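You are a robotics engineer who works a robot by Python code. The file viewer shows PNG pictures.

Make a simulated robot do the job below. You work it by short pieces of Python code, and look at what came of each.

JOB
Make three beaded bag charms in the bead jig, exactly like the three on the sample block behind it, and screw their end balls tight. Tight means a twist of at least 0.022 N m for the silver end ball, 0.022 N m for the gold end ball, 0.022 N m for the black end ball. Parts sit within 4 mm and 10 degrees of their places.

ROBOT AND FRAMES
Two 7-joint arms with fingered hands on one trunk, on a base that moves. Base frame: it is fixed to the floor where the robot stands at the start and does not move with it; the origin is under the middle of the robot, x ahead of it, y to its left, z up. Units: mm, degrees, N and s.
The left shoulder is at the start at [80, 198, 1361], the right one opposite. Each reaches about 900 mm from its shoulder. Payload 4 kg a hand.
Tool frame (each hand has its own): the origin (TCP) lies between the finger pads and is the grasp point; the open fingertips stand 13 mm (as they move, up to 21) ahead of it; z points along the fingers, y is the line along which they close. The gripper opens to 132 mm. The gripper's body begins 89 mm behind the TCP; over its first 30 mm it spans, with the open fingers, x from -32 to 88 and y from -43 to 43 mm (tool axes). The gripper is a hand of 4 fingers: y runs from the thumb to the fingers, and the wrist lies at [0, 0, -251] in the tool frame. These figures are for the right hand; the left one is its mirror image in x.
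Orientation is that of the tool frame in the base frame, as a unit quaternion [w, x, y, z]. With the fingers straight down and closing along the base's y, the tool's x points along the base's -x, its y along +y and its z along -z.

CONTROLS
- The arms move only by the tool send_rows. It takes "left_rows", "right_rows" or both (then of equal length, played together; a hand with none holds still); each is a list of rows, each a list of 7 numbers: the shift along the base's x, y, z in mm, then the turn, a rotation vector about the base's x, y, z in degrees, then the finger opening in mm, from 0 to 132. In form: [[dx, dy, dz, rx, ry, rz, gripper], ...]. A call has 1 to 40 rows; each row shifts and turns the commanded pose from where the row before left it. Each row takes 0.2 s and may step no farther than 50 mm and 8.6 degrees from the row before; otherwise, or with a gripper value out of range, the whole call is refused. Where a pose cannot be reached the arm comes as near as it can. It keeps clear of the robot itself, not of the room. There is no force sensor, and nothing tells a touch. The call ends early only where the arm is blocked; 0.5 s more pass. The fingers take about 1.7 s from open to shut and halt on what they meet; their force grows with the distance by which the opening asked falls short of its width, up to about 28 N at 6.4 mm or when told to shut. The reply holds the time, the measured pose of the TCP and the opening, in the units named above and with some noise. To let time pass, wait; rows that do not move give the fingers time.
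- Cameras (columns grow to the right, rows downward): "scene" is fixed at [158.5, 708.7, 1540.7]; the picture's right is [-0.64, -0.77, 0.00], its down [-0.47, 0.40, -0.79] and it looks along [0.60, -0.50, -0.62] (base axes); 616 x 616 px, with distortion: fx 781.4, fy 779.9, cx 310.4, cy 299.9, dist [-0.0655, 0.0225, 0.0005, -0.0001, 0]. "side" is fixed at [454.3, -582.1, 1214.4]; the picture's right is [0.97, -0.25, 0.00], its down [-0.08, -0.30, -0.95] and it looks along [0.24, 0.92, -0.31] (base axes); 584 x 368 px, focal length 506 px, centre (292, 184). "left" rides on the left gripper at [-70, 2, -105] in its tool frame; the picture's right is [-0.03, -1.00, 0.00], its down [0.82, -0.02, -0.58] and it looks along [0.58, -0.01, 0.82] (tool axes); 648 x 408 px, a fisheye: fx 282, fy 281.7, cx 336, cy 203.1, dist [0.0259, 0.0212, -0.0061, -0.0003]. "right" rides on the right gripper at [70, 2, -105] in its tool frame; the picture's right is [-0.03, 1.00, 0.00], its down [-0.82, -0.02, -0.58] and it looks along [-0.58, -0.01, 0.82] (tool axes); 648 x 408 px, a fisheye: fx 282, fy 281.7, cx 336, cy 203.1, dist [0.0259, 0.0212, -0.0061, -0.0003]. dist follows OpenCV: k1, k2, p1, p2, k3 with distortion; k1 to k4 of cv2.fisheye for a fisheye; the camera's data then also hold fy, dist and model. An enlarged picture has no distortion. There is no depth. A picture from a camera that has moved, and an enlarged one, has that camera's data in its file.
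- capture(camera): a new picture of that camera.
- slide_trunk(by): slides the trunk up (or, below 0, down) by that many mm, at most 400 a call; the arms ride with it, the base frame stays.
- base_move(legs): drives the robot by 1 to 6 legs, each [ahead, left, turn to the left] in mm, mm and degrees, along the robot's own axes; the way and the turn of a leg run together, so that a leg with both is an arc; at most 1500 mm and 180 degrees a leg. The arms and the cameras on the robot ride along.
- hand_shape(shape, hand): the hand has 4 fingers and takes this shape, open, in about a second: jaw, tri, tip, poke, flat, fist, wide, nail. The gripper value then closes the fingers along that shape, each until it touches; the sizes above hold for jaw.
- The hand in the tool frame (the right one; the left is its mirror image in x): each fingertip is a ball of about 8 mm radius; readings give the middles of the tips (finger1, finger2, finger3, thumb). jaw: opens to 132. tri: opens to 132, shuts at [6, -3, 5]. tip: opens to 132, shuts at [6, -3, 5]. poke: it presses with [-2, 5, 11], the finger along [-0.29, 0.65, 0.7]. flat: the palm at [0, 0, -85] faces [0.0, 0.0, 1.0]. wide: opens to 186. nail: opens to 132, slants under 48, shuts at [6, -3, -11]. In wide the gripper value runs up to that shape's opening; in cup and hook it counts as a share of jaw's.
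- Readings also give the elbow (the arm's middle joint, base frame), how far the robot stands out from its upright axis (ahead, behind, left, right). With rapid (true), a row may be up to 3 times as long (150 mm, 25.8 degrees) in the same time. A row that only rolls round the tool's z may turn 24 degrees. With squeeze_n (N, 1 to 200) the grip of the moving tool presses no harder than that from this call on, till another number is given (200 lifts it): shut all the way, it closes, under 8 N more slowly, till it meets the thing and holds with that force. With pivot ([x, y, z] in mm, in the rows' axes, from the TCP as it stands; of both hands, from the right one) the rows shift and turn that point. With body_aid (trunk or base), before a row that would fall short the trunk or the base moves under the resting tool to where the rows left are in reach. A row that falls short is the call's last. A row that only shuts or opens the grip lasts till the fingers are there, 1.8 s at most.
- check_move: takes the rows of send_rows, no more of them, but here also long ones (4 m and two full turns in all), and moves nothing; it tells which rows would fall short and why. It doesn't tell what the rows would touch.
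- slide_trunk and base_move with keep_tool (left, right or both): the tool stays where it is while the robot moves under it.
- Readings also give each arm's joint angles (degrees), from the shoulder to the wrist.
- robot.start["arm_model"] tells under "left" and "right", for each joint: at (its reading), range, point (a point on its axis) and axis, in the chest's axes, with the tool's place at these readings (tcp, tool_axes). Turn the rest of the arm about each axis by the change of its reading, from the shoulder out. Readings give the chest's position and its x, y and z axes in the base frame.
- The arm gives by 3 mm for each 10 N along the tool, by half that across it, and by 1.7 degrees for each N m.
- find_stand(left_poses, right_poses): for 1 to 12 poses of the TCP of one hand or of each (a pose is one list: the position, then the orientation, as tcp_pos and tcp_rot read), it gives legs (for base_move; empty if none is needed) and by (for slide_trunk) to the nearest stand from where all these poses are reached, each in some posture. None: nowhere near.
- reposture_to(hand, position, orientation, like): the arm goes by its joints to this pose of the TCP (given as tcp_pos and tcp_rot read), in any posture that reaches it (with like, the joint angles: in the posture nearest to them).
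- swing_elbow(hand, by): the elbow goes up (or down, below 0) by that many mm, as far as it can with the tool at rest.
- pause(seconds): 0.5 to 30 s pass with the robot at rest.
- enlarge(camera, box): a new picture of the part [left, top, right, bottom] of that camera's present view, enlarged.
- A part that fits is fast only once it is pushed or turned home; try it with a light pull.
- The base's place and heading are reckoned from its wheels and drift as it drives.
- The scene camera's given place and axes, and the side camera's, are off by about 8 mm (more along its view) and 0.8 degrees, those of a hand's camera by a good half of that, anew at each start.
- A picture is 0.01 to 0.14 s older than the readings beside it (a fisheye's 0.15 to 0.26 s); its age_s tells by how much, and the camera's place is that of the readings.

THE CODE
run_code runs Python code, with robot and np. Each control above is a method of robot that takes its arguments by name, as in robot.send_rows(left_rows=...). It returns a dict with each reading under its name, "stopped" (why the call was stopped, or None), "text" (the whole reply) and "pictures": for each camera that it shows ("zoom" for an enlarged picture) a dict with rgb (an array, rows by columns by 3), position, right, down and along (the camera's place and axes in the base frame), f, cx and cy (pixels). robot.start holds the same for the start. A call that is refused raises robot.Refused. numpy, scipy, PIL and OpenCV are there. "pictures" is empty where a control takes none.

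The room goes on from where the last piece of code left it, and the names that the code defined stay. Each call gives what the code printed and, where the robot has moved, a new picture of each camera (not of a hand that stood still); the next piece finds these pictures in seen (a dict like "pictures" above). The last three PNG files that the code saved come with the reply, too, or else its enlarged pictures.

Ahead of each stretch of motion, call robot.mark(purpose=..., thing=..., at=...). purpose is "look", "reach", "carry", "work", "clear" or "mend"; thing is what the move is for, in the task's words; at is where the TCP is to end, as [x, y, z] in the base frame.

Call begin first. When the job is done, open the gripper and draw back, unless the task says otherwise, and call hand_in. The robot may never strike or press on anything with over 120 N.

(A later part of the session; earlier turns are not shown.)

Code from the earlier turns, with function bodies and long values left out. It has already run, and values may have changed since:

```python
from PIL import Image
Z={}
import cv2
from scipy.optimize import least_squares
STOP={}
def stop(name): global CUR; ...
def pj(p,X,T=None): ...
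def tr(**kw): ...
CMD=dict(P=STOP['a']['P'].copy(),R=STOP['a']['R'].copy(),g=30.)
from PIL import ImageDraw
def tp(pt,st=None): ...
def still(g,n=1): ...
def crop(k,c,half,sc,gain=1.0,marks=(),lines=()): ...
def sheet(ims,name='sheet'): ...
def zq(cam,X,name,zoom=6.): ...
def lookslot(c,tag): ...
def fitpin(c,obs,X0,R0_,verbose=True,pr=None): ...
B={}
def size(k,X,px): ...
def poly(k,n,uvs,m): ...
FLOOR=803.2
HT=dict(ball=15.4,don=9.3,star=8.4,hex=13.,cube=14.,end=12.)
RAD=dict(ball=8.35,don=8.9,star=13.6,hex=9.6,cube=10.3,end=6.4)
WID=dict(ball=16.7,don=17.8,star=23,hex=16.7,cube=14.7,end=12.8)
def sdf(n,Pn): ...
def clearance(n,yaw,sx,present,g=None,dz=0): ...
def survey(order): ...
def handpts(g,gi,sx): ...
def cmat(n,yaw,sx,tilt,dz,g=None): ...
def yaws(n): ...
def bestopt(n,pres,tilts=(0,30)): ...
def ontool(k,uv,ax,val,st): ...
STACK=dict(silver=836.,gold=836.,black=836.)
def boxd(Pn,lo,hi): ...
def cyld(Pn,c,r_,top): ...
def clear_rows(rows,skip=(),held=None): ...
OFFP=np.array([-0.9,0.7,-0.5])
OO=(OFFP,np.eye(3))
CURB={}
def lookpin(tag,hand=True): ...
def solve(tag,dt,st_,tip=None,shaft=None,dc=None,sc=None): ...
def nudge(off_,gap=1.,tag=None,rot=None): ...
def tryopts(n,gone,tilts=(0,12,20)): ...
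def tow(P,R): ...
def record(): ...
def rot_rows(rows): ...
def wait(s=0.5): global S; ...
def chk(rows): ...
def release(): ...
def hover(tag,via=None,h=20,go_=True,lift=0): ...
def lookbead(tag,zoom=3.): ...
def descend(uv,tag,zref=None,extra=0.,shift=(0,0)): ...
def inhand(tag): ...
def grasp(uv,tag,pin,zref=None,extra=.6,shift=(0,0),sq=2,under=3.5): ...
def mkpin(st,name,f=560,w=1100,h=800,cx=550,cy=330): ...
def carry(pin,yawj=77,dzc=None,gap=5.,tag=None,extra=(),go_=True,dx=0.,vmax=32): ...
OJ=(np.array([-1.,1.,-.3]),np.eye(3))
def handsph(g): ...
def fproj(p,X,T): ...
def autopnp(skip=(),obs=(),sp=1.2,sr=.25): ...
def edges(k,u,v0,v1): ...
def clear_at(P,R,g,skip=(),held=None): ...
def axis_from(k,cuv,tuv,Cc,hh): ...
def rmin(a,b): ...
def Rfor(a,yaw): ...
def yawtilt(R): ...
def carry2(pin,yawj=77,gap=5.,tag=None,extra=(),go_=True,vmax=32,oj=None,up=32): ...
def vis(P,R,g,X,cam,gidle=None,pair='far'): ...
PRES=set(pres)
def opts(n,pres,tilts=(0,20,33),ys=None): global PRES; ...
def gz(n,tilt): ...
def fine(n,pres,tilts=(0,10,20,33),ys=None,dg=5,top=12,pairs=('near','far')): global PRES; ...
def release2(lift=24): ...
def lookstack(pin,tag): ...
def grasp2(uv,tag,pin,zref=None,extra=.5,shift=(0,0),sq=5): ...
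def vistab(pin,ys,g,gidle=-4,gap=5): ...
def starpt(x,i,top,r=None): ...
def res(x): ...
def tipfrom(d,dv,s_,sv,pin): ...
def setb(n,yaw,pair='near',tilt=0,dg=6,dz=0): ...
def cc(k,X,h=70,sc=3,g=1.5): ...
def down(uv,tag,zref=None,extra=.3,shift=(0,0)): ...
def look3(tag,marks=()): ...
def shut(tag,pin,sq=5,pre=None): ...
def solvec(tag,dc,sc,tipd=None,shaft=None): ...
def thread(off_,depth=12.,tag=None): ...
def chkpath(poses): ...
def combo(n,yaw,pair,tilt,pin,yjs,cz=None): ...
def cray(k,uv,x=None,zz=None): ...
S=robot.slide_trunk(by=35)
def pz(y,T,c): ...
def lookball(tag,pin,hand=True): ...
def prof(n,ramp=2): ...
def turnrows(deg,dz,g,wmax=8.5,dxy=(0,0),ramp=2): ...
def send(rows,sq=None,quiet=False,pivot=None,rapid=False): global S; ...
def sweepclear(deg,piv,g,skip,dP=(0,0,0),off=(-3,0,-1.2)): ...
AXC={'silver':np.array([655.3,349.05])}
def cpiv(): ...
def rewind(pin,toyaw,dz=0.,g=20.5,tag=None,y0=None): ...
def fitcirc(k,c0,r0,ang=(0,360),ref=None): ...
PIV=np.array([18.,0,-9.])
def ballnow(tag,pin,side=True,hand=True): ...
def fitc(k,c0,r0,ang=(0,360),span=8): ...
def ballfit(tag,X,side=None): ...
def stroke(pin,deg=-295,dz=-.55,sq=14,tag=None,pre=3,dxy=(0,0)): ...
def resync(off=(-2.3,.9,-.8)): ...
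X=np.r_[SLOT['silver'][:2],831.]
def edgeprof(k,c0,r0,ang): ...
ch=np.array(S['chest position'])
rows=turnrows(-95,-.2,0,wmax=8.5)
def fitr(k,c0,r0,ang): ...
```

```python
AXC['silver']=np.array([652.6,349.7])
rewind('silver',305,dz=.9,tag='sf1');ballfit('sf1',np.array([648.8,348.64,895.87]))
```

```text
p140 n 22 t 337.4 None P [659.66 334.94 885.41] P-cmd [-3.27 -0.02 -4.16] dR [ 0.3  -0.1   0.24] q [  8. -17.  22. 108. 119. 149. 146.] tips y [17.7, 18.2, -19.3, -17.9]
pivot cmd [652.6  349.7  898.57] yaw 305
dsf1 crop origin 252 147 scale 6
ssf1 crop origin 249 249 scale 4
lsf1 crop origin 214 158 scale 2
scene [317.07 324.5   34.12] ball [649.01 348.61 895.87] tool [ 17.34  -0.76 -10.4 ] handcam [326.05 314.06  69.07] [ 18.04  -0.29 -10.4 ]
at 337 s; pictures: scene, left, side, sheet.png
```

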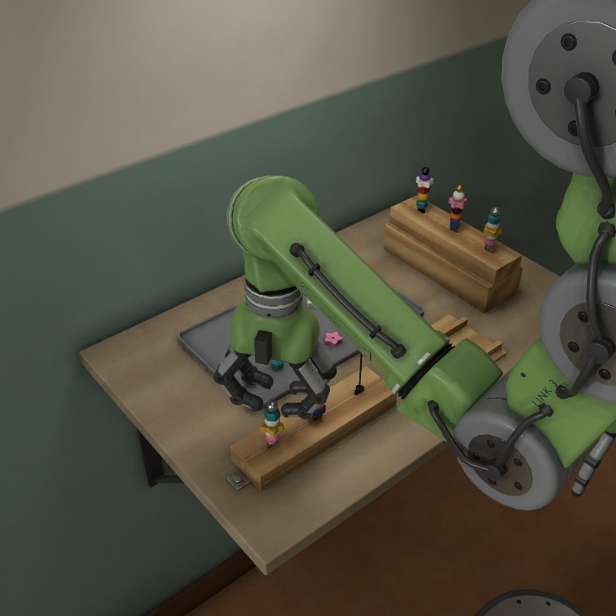

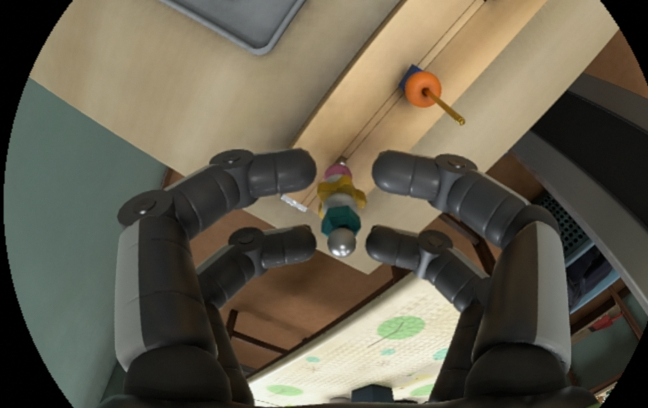

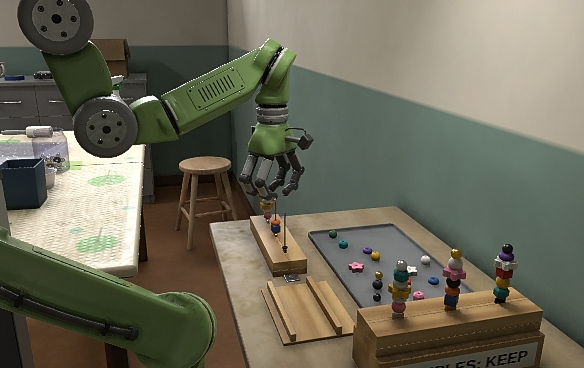

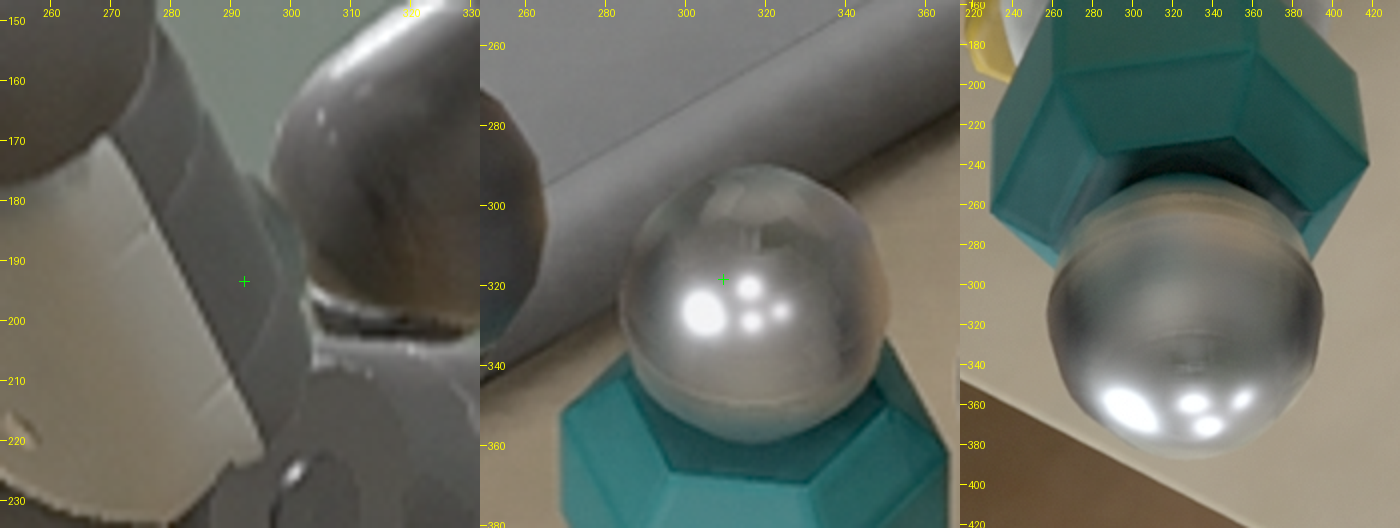

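```python
def stroke(pin,deg=-285,dz=-.55,sq=14,tag=None,d0=None,dxy=(0,0),pre=2):
    rows=turnrows(deg,dz,0,wmax=8.55)
    for r_,f in zip(rows,(.15,.2,.2,.2,.15,.1)): r_[0]+=dxy[0]*f;r_[1]+=dxy[1]*f
    first=[[*d0,0,0,0,CMD['g']]] if d0 is not None else []
    send((first+still(0,pre)+rows+still(0,2))[:40],pivot=CMD['R']@PIV,sq=sq);print('pivot cmd',cpiv(),S['left_fingertips'],S['chest position'])
    if tag: lookball(tag,pin);Image.open('sheet.png').copy().save('held.png')
    return S['stopped']
def ballz(tag,c0,ang=(-200,-50),sc0=(312,315),rs=34,rd=19.7):
    cd=fitc('d'+tag,c0,rd,ang,span=10);cd=fitr('d'+tag,cd[:2],rd,ang);cs=fitc('s'+tag,sc0,rs,span=16);X_,e=tr(**{'d'+tag:cd,'s'+tag:cs[:2]});print('ball',cd,cs,X_,e);return X_
st_=stroke('silver',tag='sf2',dz=-1.8,d0=(.4,-.55,.7),dxy=(2.7,.1))
if not st_:
    send(still(20.5,2),sq=200);lookball('sf3','silver');Cb=ballz('sf3',(292,192));ballfit('sf3',Cb)
```

```text
p141 n 40 t 346.3 None P [668.76 352.47 886.83] P-cmd [-3.85 -2.94 -1.64] dR [0.11 0.62 0.34] q [  11.  -38.   65.   74.  134.  127. -127.] tips y [3.8, 4.4, -5.8, -6.3]
pivot cmd [655.7  349.25 897.47] [[-17.2, 3.8, -11.4], [17.9, 4.4, -14.4], [17.7, -5.8, -14.3], [-17.4, -6.3, -11.4]] [290.0, 89.9, 1379.7]
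dsf2 crop origin 252 147 scale 6
ssf2 crop origin 249 249 scale 4
lsf2 crop origin 214 158 scale 2
p142 n 2 t 348.1 None P [669.8  355.19 884.74] P-cmd [-2.81 -0.22 -3.73] dR [0.03 0.53 0.37] q [  12.  -38.   65.   74.  135.  127. -127.] tips y [18.4, 18.5, -17.7, -19.4]
dsf3 crop origin 252 147 scale 6
ssf3 crop origin 249 249 scale 4
lsf3 crop origin 214 158 scale 2
ball [291.25 191.77] [308.63 316.14  34.02] [651.53 348.6  895.88] [0.2, 0.2]
scene [308.7  316.16  34.01] ball [651.75 348.54 895.88] tool [ 19.34   0.09 -10.97] handcam [314.48 331.53  70.65] [ 19.75   0.74 -10.97]
at 348 s; pictures: scene, left, side, held.png, sheet.png
```

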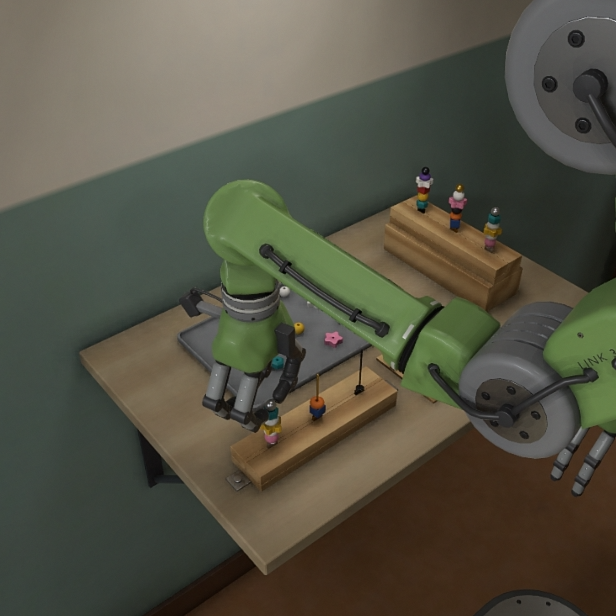

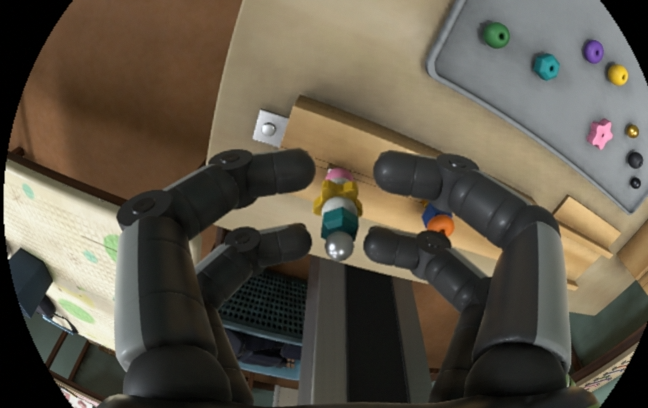

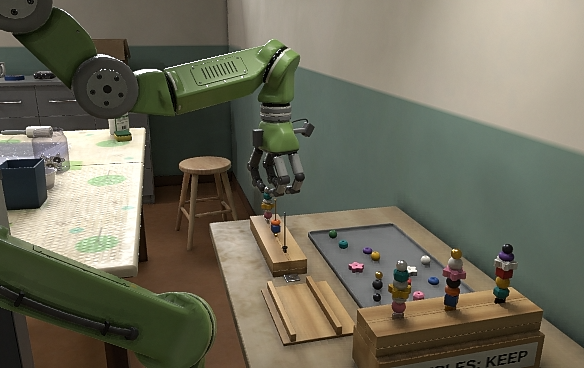

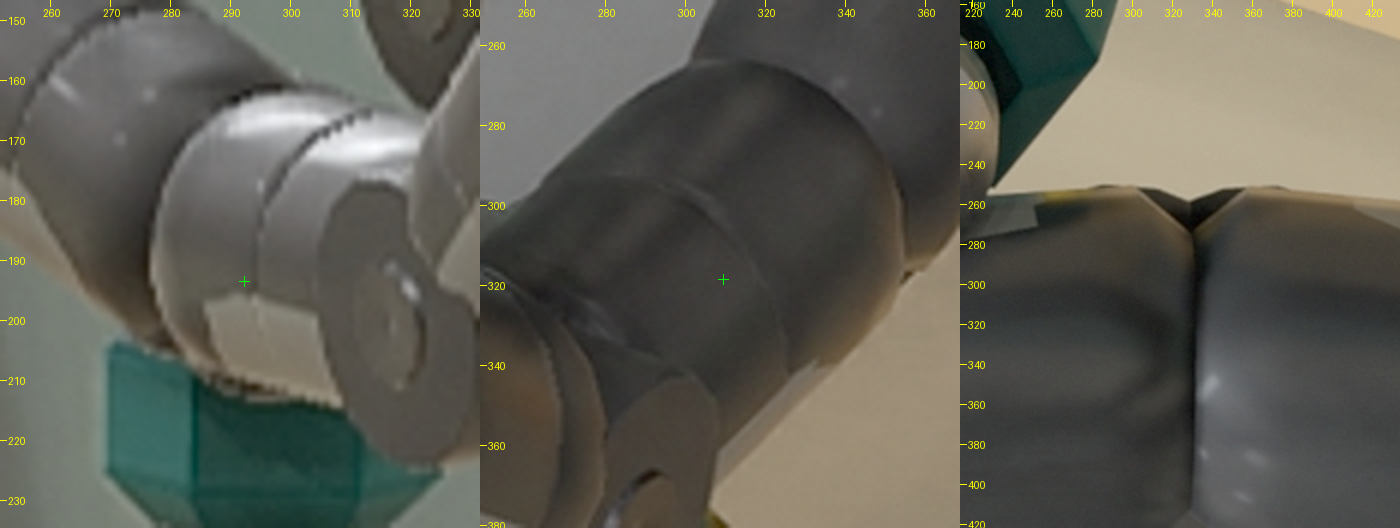

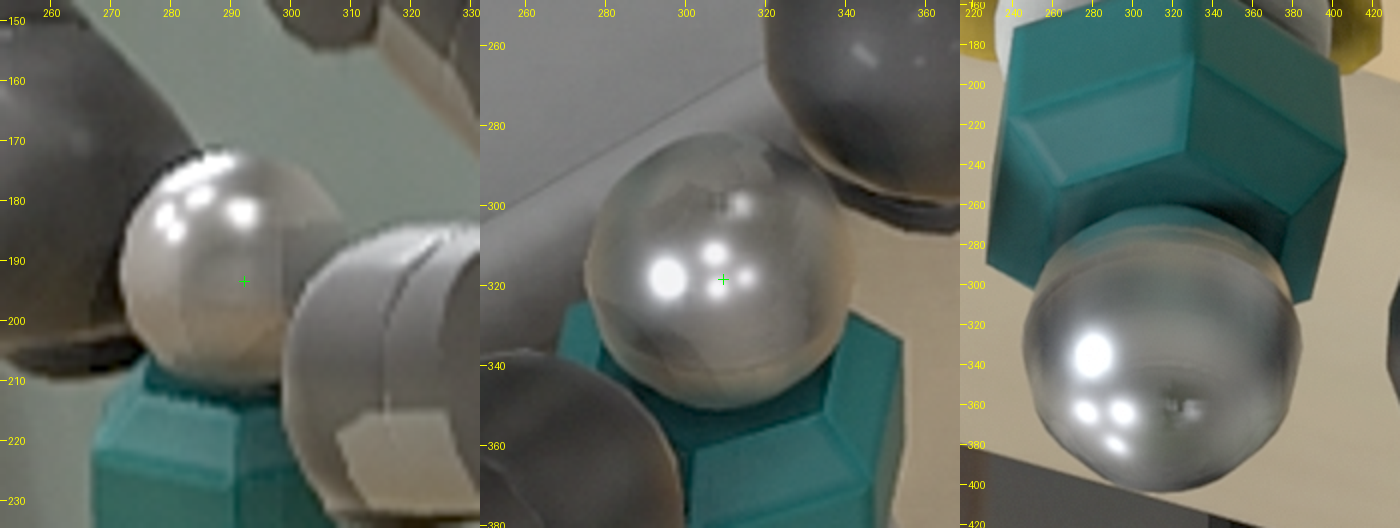

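```python
zq('side',X,'dtab7',6);zq('scene',X,'stab7',6)
sheet(lookstack('silver','sf3')+lookstack('gold','sf3g')+[crop('dtab7',pj(Z['dtab7'],X),(35,35),6,1.6),crop('stab7',pj(Z['stab7'],X),(52,52),4,1.6)],'stack')
sheet([Image.fromarray(STOP['p141']['full']['rgb']).resize((972,612))],'sheet')
```

```text
dssf3 crop origin 233 59 scale 2
sssf3 crop origin 239 182 scale 2
dssf3g crop origin 232 60 scale 2
sssf3g crop origin 238 182 scale 2
dtab7 crop origin 257 147 scale 6
stab7 crop origin 258 257 scale 4
at 348 s; pictures: stack.png, sheet.png
```

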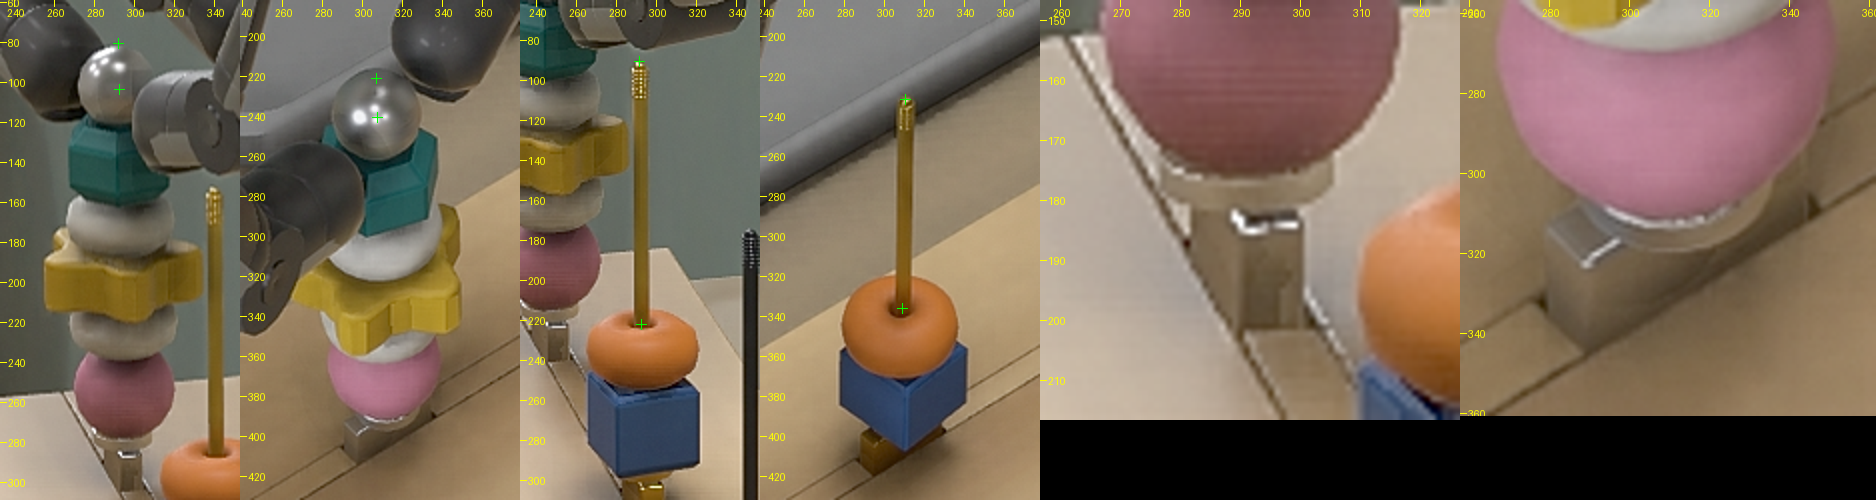

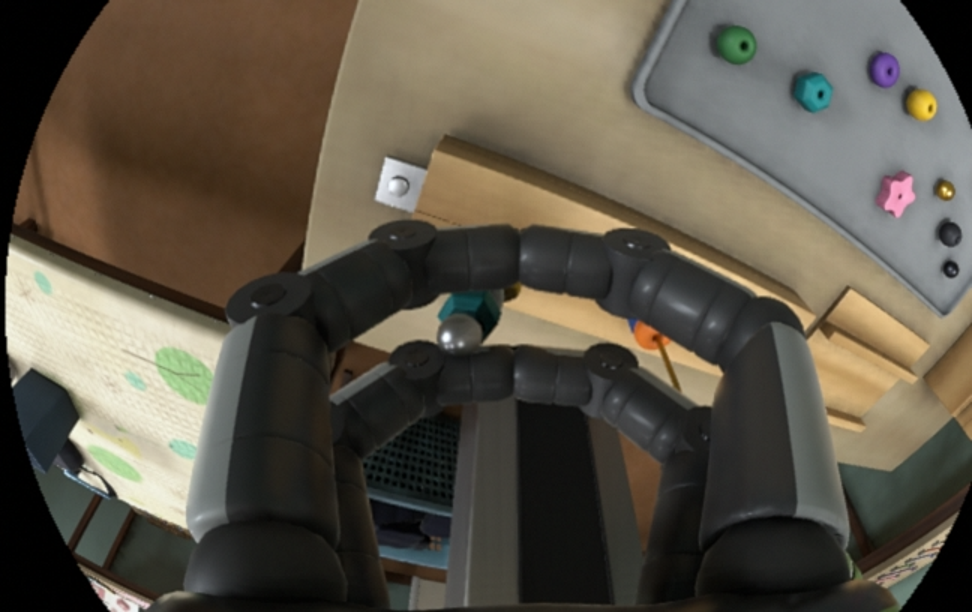

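```python
AXC['silver']=cpiv()[:2]+np.array([-.6,.3]);print(cpiv())
rewind('silver',115,dz=1.4,tag='sf4');Cb=ballz('sf4',(291,192),ang=(-140,-20));ballfit('sf4',np.array([651.53,348.6,895.88]))
```

```text
[655.7  349.25 897.47]
p143 n 10 t 350.2 None P [643.56 366.03 886.17] P-cmd [-3.93  0.17 -3.7 ] dR [-0.31  0.16  0.28] q [ 15. -35.  51.  89. 131. 134. -40.] tips y [18.4, 17.8, -17.7, -19.4]
pivot cmd [655.1  349.55 898.87] yaw 115
dsf4 crop origin 252 147 scale 6
ssf4 crop origin 249 249 scale 4
lsf4 crop origin 214 158 scale 2
ball [291.08 191.67] [308.83 315.99  34.03] [651.48 348.58 895.93] [0.2, 0.2]
scene [308.77 316.06  34.03] ball [651.76 348.51 895.88] tool [19.38  0.11 -9.63] handcam [320.94 316.2   69.93] [19.05  0.14 -9.63]
at 350 s; pictures: scene, left, side, sheet.png
```

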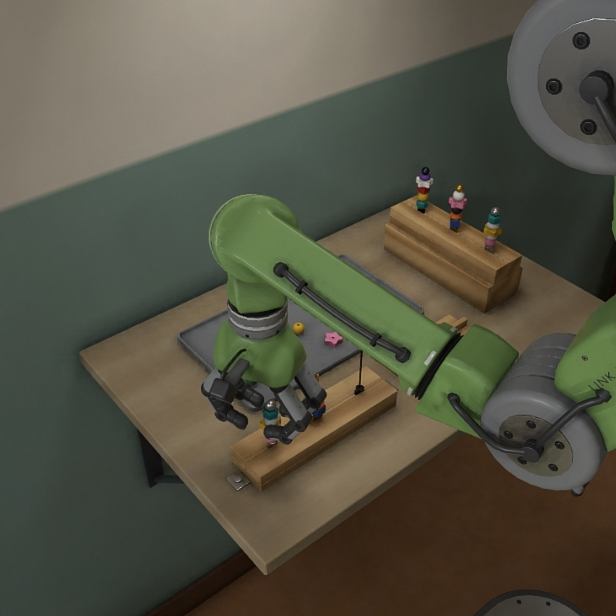

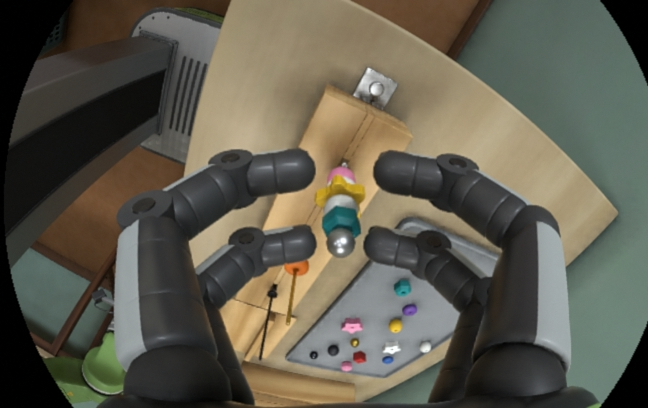

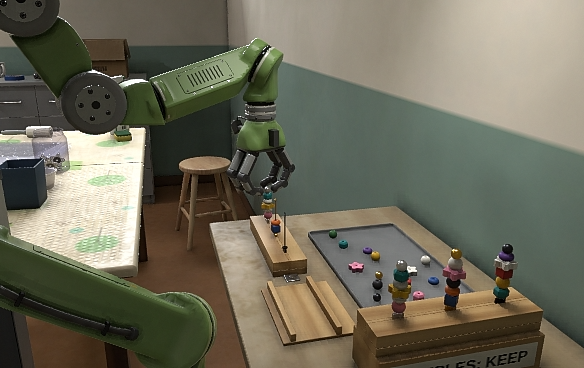

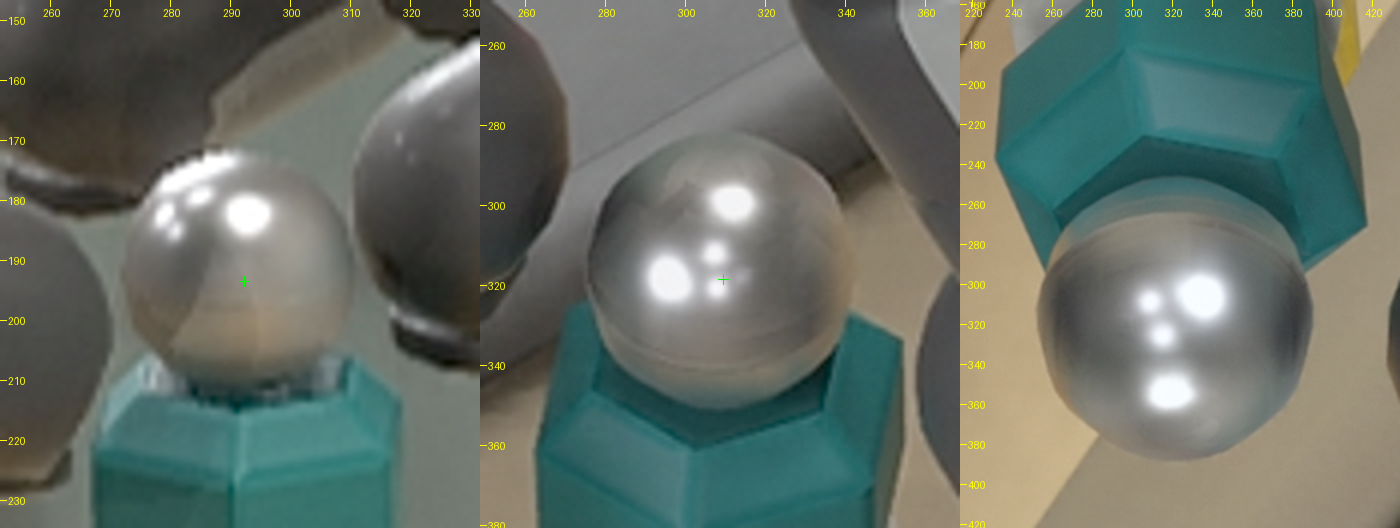

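```python
def zavg(cam,X_,name,zoom=6.,n=6):
    acc=[];
    for i in range(n): zq(cam,X_,name,zoom);acc.append(Z[name]['rgb'].astype(np.float32))
    Z[name]['rgb']=np.clip(np.mean(acc,0),0,255).astype(np.uint8);Z[name]['avg']=np.mean(acc,0);return np.std(acc,0).mean()
send(still(0,6),sq=18);print(zavg('left',tp(CURB['c']),'lt0'));lookball('sf5','silver');i0=Image.open('sheet.png').copy()
send(turnrows(-39.4,0,0,wmax=6)+still(0,2),pivot=CMD['R']@PIV);zavg('left',tp(CURB['c']),'lt1_');lookball('sf6','silver');i0.save('before.png');print(S['left_fingertips'])
def plotprof(keys,r0=84):
    im=Image.new('RGB',(1500,160*len(keys)+40),'white');d=ImageDraw.Draw(im)
    for i,k in enumerate(keys):
        c_=fitc(k,(322,318),r0,span=26);print(k,c_,cray(k,c_[:2],zz=-9.6))
        for j,ang in enumerate(((-125,-55),(62,118))):
            ts,p=edgeprof(k,c_[:2],c_[2],ang);p=p-np.convolve(np.pad(p,5,mode='edge'),np.ones(11)/11,'valid')
            d.line([(40+j*800+(t-ang[0])*10,90+i*160-v*400) for t,v in zip(ts,p)],fill='black');d.text((5,60+i*160),k,fill='red')
    im.save('prof.png')
plotprof(['lt0','lt1_'])
```

```text
p144 n 6 t 352.6 None P [643.72 366.15 886.12] P-cmd [-3.78  0.29 -3.76] dR [-0.3   0.17  0.13] q [ 15. -35.  51.  89. 131. 134. -40.] tips y [4.6, 11.2, -10.8, -6.1]
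3.7854826
dsf5 crop origin 252 147 scale 6
ssf5 crop origin 249 249 scale 4
lsf5 crop origin 214 158 scale 2
p145 n 11 t 355.3 None P [656.   366.58 887.01] P-cmd [-3.58 -0.4  -2.86] dR [-0.44  0.39  0.3 ] q [ 14. -36.  57.  82. 132. 131. -77.] tips y [3.4, 5.1, -4.9, -6.1]
dsf6 crop origin 252 147 scale 6
ssf6 crop origin 249 249 scale 4
lsf6 crop origin 214 158 scale 2
[[-17.7, 3.4, -10.5], [18.2, 5.1, -13.8], [18.6, -4.9, -14.4], [-18.7, -6.1, -10.8]]
lt0 [320.49 304.29  83.44] [17.46  0.23 -9.6 ]
lt1_ [297.88 291.01  84.84] [16.15  1.98 -9.6 ]
at 355 s; pictures: scene, left, side, sheet.png, before.png, prof.png
```

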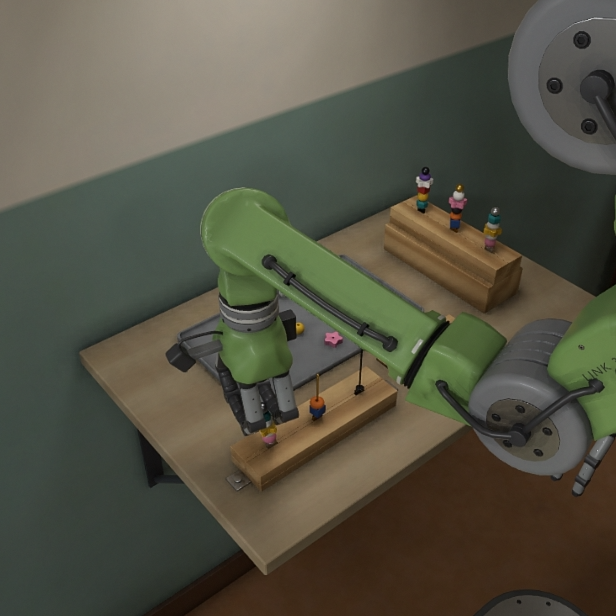

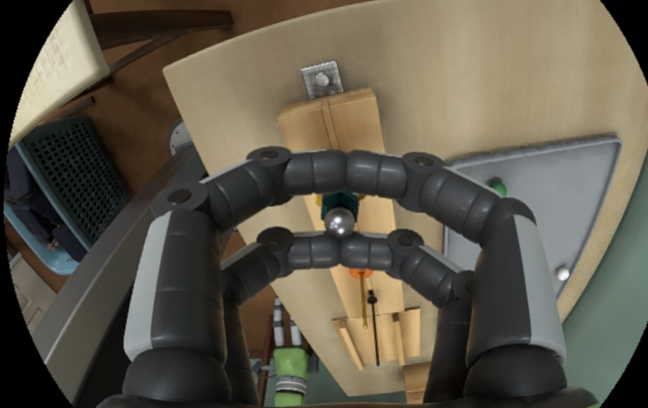

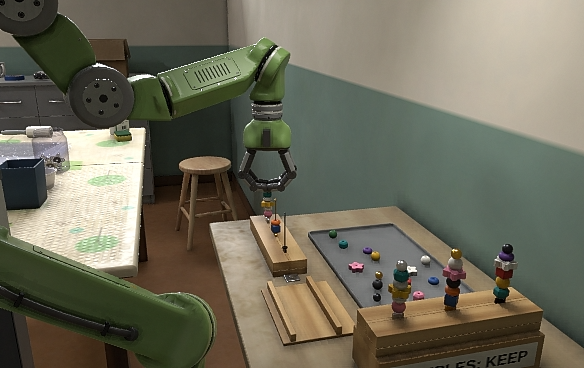

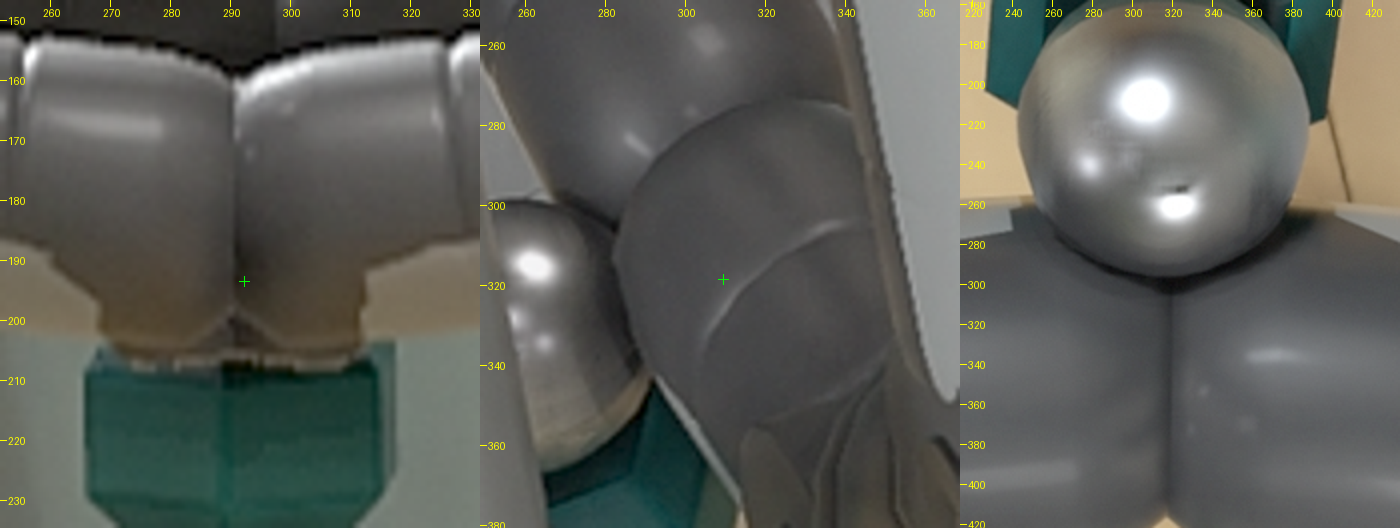

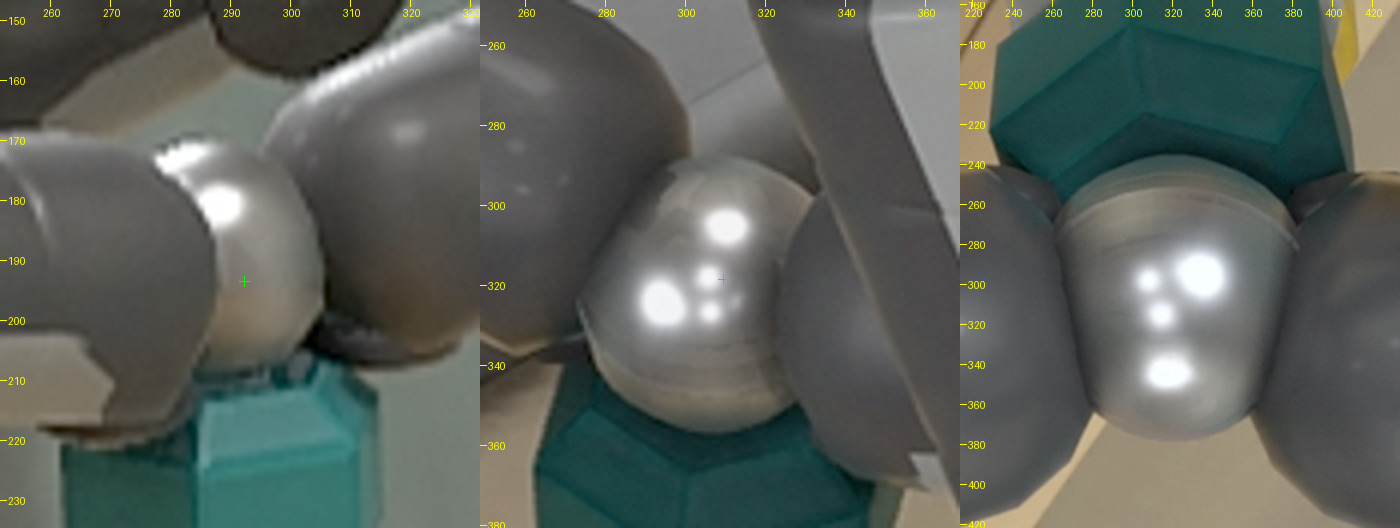

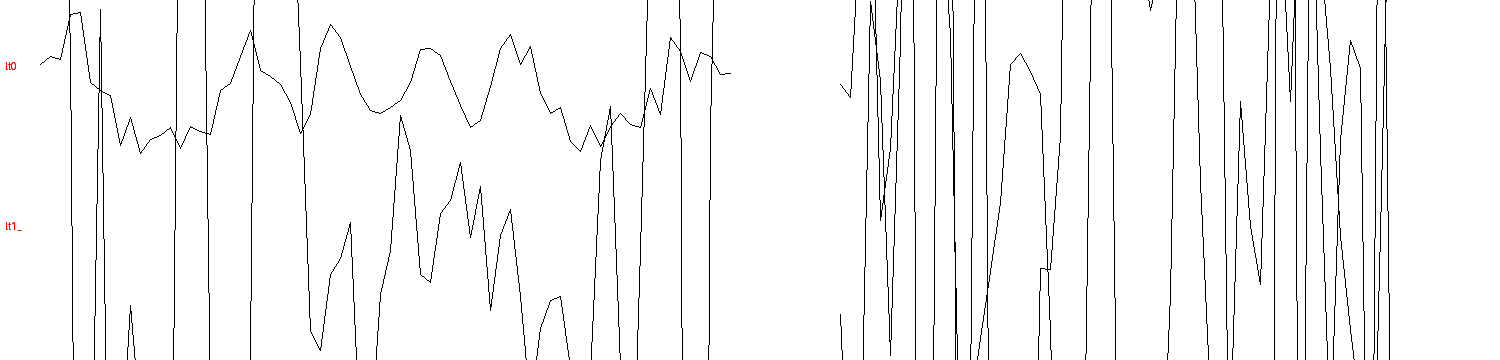

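```python
import inspect
robot.mark(purpose='clear',thing='silver end ball',at=list(CMD['P']+[0,0,24]))
send(still(22,2),sq=200)
lookball('s20','silver')
print(S['left_fingertips'])
```

```text
p146 n 2 t 356.6 None P [656.92 367.27 886.35] P-cmd [-2.66  0.28 -3.52] dR [-0.44  0.31  0.37] q [ 15. -36.  57.  82. 133. 131. -77.] tips y [19.4, 18.6, -19.5, -19.0]
ds20 crop origin 252 147 scale 6
ss20 crop origin 249 249 scale 4
ls20 crop origin 214 158 scale 2
[[-18.6, 19.4, -11.3], [18.8, 18.6, -11.2], [17.5, -19.5, -11.1], [-17.9, -19.0, -10.6]]
at 357 s; pictures: scene, left, side, sheet.png
```

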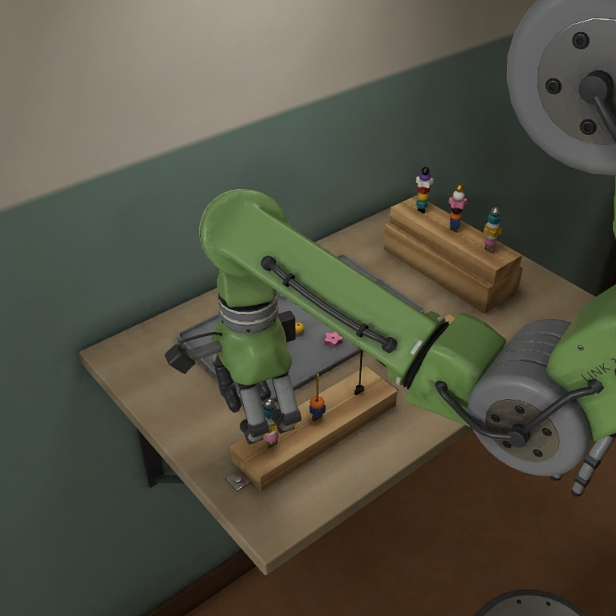

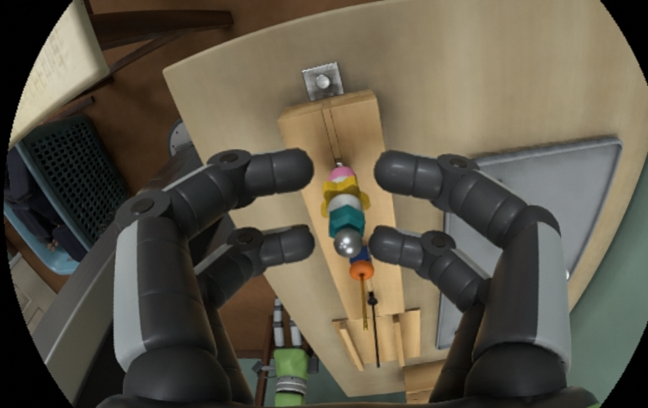

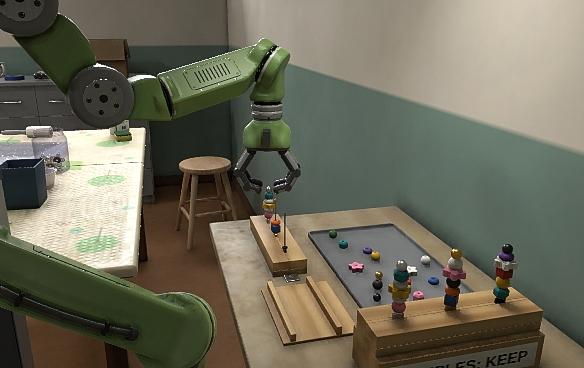

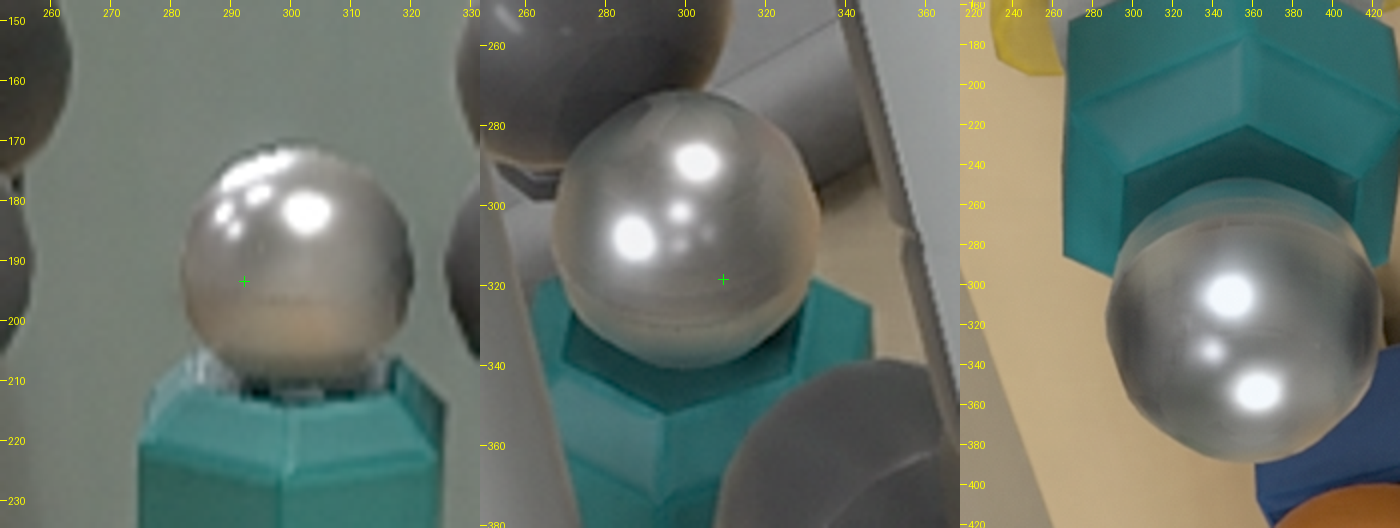

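```python
X=ballz('s20',(301,190),sc0=(300,305))
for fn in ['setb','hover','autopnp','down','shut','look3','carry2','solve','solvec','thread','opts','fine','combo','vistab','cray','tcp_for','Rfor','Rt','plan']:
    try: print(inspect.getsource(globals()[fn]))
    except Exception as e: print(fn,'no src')
print(PRES,{k:np.round(B[k],1) for k in B})
```

```text
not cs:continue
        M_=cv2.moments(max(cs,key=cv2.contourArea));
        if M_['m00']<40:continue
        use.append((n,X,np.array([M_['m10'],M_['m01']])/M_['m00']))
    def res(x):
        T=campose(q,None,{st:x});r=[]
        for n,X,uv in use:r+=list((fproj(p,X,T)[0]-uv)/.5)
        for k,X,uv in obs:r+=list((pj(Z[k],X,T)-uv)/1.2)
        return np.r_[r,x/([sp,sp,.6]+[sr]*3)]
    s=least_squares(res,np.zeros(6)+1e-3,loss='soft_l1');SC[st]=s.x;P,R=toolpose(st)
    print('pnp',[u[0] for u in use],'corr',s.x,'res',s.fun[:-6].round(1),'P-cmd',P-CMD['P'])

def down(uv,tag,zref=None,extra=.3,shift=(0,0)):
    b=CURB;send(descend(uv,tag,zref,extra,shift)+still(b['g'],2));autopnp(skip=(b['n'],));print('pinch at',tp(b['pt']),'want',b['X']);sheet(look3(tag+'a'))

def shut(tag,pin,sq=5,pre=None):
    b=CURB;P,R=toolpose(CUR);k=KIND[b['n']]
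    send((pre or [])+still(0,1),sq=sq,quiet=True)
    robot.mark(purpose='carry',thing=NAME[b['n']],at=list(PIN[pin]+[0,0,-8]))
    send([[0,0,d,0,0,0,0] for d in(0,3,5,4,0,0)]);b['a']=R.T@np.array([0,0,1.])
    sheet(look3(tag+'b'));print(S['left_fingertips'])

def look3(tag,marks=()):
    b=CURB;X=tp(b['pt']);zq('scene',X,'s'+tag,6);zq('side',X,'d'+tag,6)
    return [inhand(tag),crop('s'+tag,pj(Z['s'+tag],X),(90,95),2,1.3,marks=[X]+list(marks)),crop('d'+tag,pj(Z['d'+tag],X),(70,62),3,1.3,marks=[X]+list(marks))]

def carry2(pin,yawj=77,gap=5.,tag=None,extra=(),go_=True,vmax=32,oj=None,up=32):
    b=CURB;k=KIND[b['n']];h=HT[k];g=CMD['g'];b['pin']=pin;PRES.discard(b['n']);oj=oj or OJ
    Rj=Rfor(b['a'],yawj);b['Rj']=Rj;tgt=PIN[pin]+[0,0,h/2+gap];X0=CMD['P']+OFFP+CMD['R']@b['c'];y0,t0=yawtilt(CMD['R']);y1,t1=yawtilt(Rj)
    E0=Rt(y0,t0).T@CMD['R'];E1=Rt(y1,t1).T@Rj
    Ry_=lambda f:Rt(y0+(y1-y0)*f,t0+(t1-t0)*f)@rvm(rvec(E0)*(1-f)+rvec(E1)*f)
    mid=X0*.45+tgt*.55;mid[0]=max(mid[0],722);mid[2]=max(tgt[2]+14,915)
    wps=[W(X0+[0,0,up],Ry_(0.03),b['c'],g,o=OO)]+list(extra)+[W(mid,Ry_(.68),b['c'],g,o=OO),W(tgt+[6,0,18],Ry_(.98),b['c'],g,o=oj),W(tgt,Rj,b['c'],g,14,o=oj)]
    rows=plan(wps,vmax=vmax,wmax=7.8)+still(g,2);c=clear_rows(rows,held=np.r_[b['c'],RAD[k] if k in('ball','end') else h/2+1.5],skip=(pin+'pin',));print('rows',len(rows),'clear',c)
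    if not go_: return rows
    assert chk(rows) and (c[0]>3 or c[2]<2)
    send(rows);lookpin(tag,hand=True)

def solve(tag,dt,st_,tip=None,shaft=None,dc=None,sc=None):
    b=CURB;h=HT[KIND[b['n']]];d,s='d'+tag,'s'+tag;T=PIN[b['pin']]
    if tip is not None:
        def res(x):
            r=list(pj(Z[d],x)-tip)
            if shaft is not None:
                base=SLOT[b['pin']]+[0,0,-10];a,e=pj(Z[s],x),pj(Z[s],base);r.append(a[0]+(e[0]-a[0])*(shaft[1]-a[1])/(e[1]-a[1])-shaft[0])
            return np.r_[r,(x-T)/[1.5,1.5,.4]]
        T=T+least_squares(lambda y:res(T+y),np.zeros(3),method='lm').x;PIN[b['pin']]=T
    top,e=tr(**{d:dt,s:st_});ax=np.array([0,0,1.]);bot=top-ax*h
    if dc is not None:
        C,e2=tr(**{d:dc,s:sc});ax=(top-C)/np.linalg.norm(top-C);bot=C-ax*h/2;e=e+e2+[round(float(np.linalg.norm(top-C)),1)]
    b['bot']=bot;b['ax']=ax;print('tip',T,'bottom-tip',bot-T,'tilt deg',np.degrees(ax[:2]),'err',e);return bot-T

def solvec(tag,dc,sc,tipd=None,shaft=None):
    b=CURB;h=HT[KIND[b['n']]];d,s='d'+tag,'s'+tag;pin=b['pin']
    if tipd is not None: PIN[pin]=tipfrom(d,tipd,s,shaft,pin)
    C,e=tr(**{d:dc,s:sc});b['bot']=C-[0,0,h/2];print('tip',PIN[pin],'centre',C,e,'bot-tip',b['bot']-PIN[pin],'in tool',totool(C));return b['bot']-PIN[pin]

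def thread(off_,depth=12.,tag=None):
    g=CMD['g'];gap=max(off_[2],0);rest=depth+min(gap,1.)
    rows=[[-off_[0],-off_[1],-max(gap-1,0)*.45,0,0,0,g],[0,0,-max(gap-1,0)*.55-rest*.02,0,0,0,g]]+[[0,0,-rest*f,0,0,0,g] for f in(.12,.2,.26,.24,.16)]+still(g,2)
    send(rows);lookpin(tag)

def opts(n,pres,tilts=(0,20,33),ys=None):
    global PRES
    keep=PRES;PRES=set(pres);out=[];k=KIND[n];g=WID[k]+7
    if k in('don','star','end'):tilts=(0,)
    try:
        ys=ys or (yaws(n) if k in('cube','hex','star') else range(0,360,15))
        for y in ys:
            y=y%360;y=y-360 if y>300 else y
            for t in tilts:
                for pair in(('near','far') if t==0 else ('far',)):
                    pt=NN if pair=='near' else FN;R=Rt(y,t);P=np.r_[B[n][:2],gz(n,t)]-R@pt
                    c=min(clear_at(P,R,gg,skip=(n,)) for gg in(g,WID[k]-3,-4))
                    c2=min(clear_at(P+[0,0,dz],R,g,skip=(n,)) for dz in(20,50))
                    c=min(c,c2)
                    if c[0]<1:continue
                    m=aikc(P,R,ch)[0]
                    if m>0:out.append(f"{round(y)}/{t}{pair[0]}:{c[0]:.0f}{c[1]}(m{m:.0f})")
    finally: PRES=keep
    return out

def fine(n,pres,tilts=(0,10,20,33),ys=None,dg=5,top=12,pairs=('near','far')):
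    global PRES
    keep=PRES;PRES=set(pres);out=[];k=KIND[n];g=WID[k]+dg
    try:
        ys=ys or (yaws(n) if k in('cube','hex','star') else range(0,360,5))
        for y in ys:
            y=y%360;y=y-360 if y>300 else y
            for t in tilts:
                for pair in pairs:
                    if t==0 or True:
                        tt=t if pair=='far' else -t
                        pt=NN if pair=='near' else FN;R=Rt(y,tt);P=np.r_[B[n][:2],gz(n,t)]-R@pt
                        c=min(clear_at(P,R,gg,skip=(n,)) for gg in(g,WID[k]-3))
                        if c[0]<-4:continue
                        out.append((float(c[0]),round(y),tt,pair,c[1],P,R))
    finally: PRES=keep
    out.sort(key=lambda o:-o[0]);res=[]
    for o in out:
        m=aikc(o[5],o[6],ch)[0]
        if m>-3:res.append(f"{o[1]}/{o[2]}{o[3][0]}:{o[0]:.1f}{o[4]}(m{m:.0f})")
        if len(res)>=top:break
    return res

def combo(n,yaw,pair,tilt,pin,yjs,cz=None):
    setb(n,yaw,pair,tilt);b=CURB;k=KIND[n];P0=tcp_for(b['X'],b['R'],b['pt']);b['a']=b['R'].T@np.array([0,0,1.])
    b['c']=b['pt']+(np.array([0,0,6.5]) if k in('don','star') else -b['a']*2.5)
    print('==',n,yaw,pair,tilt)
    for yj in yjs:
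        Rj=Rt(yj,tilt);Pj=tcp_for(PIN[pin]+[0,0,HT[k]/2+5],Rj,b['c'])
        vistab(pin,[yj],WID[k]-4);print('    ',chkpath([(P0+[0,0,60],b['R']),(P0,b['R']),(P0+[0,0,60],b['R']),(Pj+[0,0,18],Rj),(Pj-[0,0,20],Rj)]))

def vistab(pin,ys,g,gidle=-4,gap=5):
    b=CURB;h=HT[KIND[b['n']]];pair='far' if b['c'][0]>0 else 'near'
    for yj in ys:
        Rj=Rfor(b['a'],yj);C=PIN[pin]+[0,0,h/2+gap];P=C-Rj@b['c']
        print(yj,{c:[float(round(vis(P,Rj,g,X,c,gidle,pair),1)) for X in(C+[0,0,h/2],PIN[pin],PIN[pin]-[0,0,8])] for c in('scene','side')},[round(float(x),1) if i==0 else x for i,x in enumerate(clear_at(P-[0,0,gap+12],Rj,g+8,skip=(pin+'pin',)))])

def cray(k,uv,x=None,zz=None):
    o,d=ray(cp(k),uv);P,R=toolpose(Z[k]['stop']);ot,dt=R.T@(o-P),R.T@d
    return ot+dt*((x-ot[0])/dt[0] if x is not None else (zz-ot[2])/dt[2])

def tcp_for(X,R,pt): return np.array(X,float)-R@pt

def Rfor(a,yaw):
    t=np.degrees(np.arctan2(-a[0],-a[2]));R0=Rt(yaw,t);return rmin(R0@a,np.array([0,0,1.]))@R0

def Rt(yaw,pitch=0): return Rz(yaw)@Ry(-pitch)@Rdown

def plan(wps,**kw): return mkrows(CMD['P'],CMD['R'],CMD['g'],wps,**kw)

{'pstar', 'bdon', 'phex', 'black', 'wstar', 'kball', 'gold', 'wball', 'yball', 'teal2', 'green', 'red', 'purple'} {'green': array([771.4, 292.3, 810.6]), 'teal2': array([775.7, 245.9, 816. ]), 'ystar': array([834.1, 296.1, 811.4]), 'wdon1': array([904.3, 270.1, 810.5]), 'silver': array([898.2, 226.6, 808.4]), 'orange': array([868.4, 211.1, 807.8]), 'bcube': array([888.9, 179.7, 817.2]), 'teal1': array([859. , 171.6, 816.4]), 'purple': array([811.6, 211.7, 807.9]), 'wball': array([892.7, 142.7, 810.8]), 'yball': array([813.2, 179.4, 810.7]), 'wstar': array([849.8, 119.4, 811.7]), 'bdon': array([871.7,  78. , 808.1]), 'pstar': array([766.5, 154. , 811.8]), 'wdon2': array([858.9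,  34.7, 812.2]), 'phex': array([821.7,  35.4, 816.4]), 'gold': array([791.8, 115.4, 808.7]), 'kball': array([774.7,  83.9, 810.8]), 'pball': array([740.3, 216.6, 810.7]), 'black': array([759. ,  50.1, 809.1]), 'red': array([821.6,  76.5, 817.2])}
at 357 s; pictures: none, as the robot has not moved
```

```python
X=ballz('s20',(301,190),sc0=(300,305))
print(OFFP,OO,OJ,FLOOR,HT,RAD,WID)
```

```text
ball [301.28 191.24] [299.98 305.89  34.04] [654.78 348.25 895.89] [0.1, 0.1]
[-0.9  0.7 -0.5] (array([-0.9,  0.7, -0.5]), array([[1., 0., 0.],
       [0., 1., 0.],
       [0., 0., 1.]])) (array([-1. ,  1. , -0.3]), array([[1., 0., 0.],
       [0., 1., 0.],
       [0., 0., 1.]])) 803.2 {'ball': 15.4, 'don': 9.3, 'star': 8.4, 'hex': 13.0, 'cube': 14.0, 'end': 11.6} {'ball': 8.35, 'don': 8.9, 'star': 13.6, 'hex': 9.6, 'cube': 10.3, 'end': 6.7} {'ball': 16.7, 'don': 17.8, 'star': 23, 'hex': 16.7, 'cube': 14.7, 'end': 13.4}
at 357 s; pictures: none, as the robot has not moved
```

```python
resync((-2.6,.3,-2.5))
print(STACK,ch)
print(opts('kball',PRES))
print(fine('kball',PRES,tilts=(20,33),pairs=('far',),dg=6))
combo('kball',30,'far',33,'gold',[95,104,112])
```

```text
yaw 75.96804131746812 pivot [655.15 349.5  897.85]
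{'silver': 903.0, 'gold': 858.0, 'black': 836.0} [ 290.1   89.7 1374.8]
['0/20f:1red(m22)', '15/33f:7black(m36)', '30/33f:8red(m43)', '45/20f:3gold(m37)', '45/33f:6rim(m49)', '60/20f:1red(m38)', '60/33f:3rim(m43)', '120/20f:6black(m37)', '180/20f:3gold(m21)', '195/20f:7black(m14)', '210/20f:3black(m12)', '210/33f:9phex(m3)', '225/20f:2black(m5)']
['200/33f:10.3pstar(m3)', '205/33f:9.7phex(m3)', '215/33f:9.0phex(m-1)', '210/33f:9.0phex(m3)', '35/33f:8.5red(m45)', '40/33f:8.4rim(m47)', '30/33f:8.1red(m43)', '20/33f:8.0red(m39)', '25/33f:8.0red(m42)', '190/20f:7.4gold(m17)', '220/33f:7.3red(m-1)', '15/33f:7.1black(m36)']
== kball 30 far 33
95 {'scene': [0.5, -2.4, 2.8], 'side': [6.9, 10.7, 16.4]} [24.2, 'silverstack']
     ok
104 {'scene': [0.3, -2.0, 3.1], 'side': [6.4, 9.6, 15.4]} [21.2, 'silverstack']
     ok
112 {'scene': [0.5, -2.2, 3.1], 'side': [5.8, 8.5, 14.3]} [19.4, 'silverstack']
     ok
at 357 s; pictures: scene, side
```

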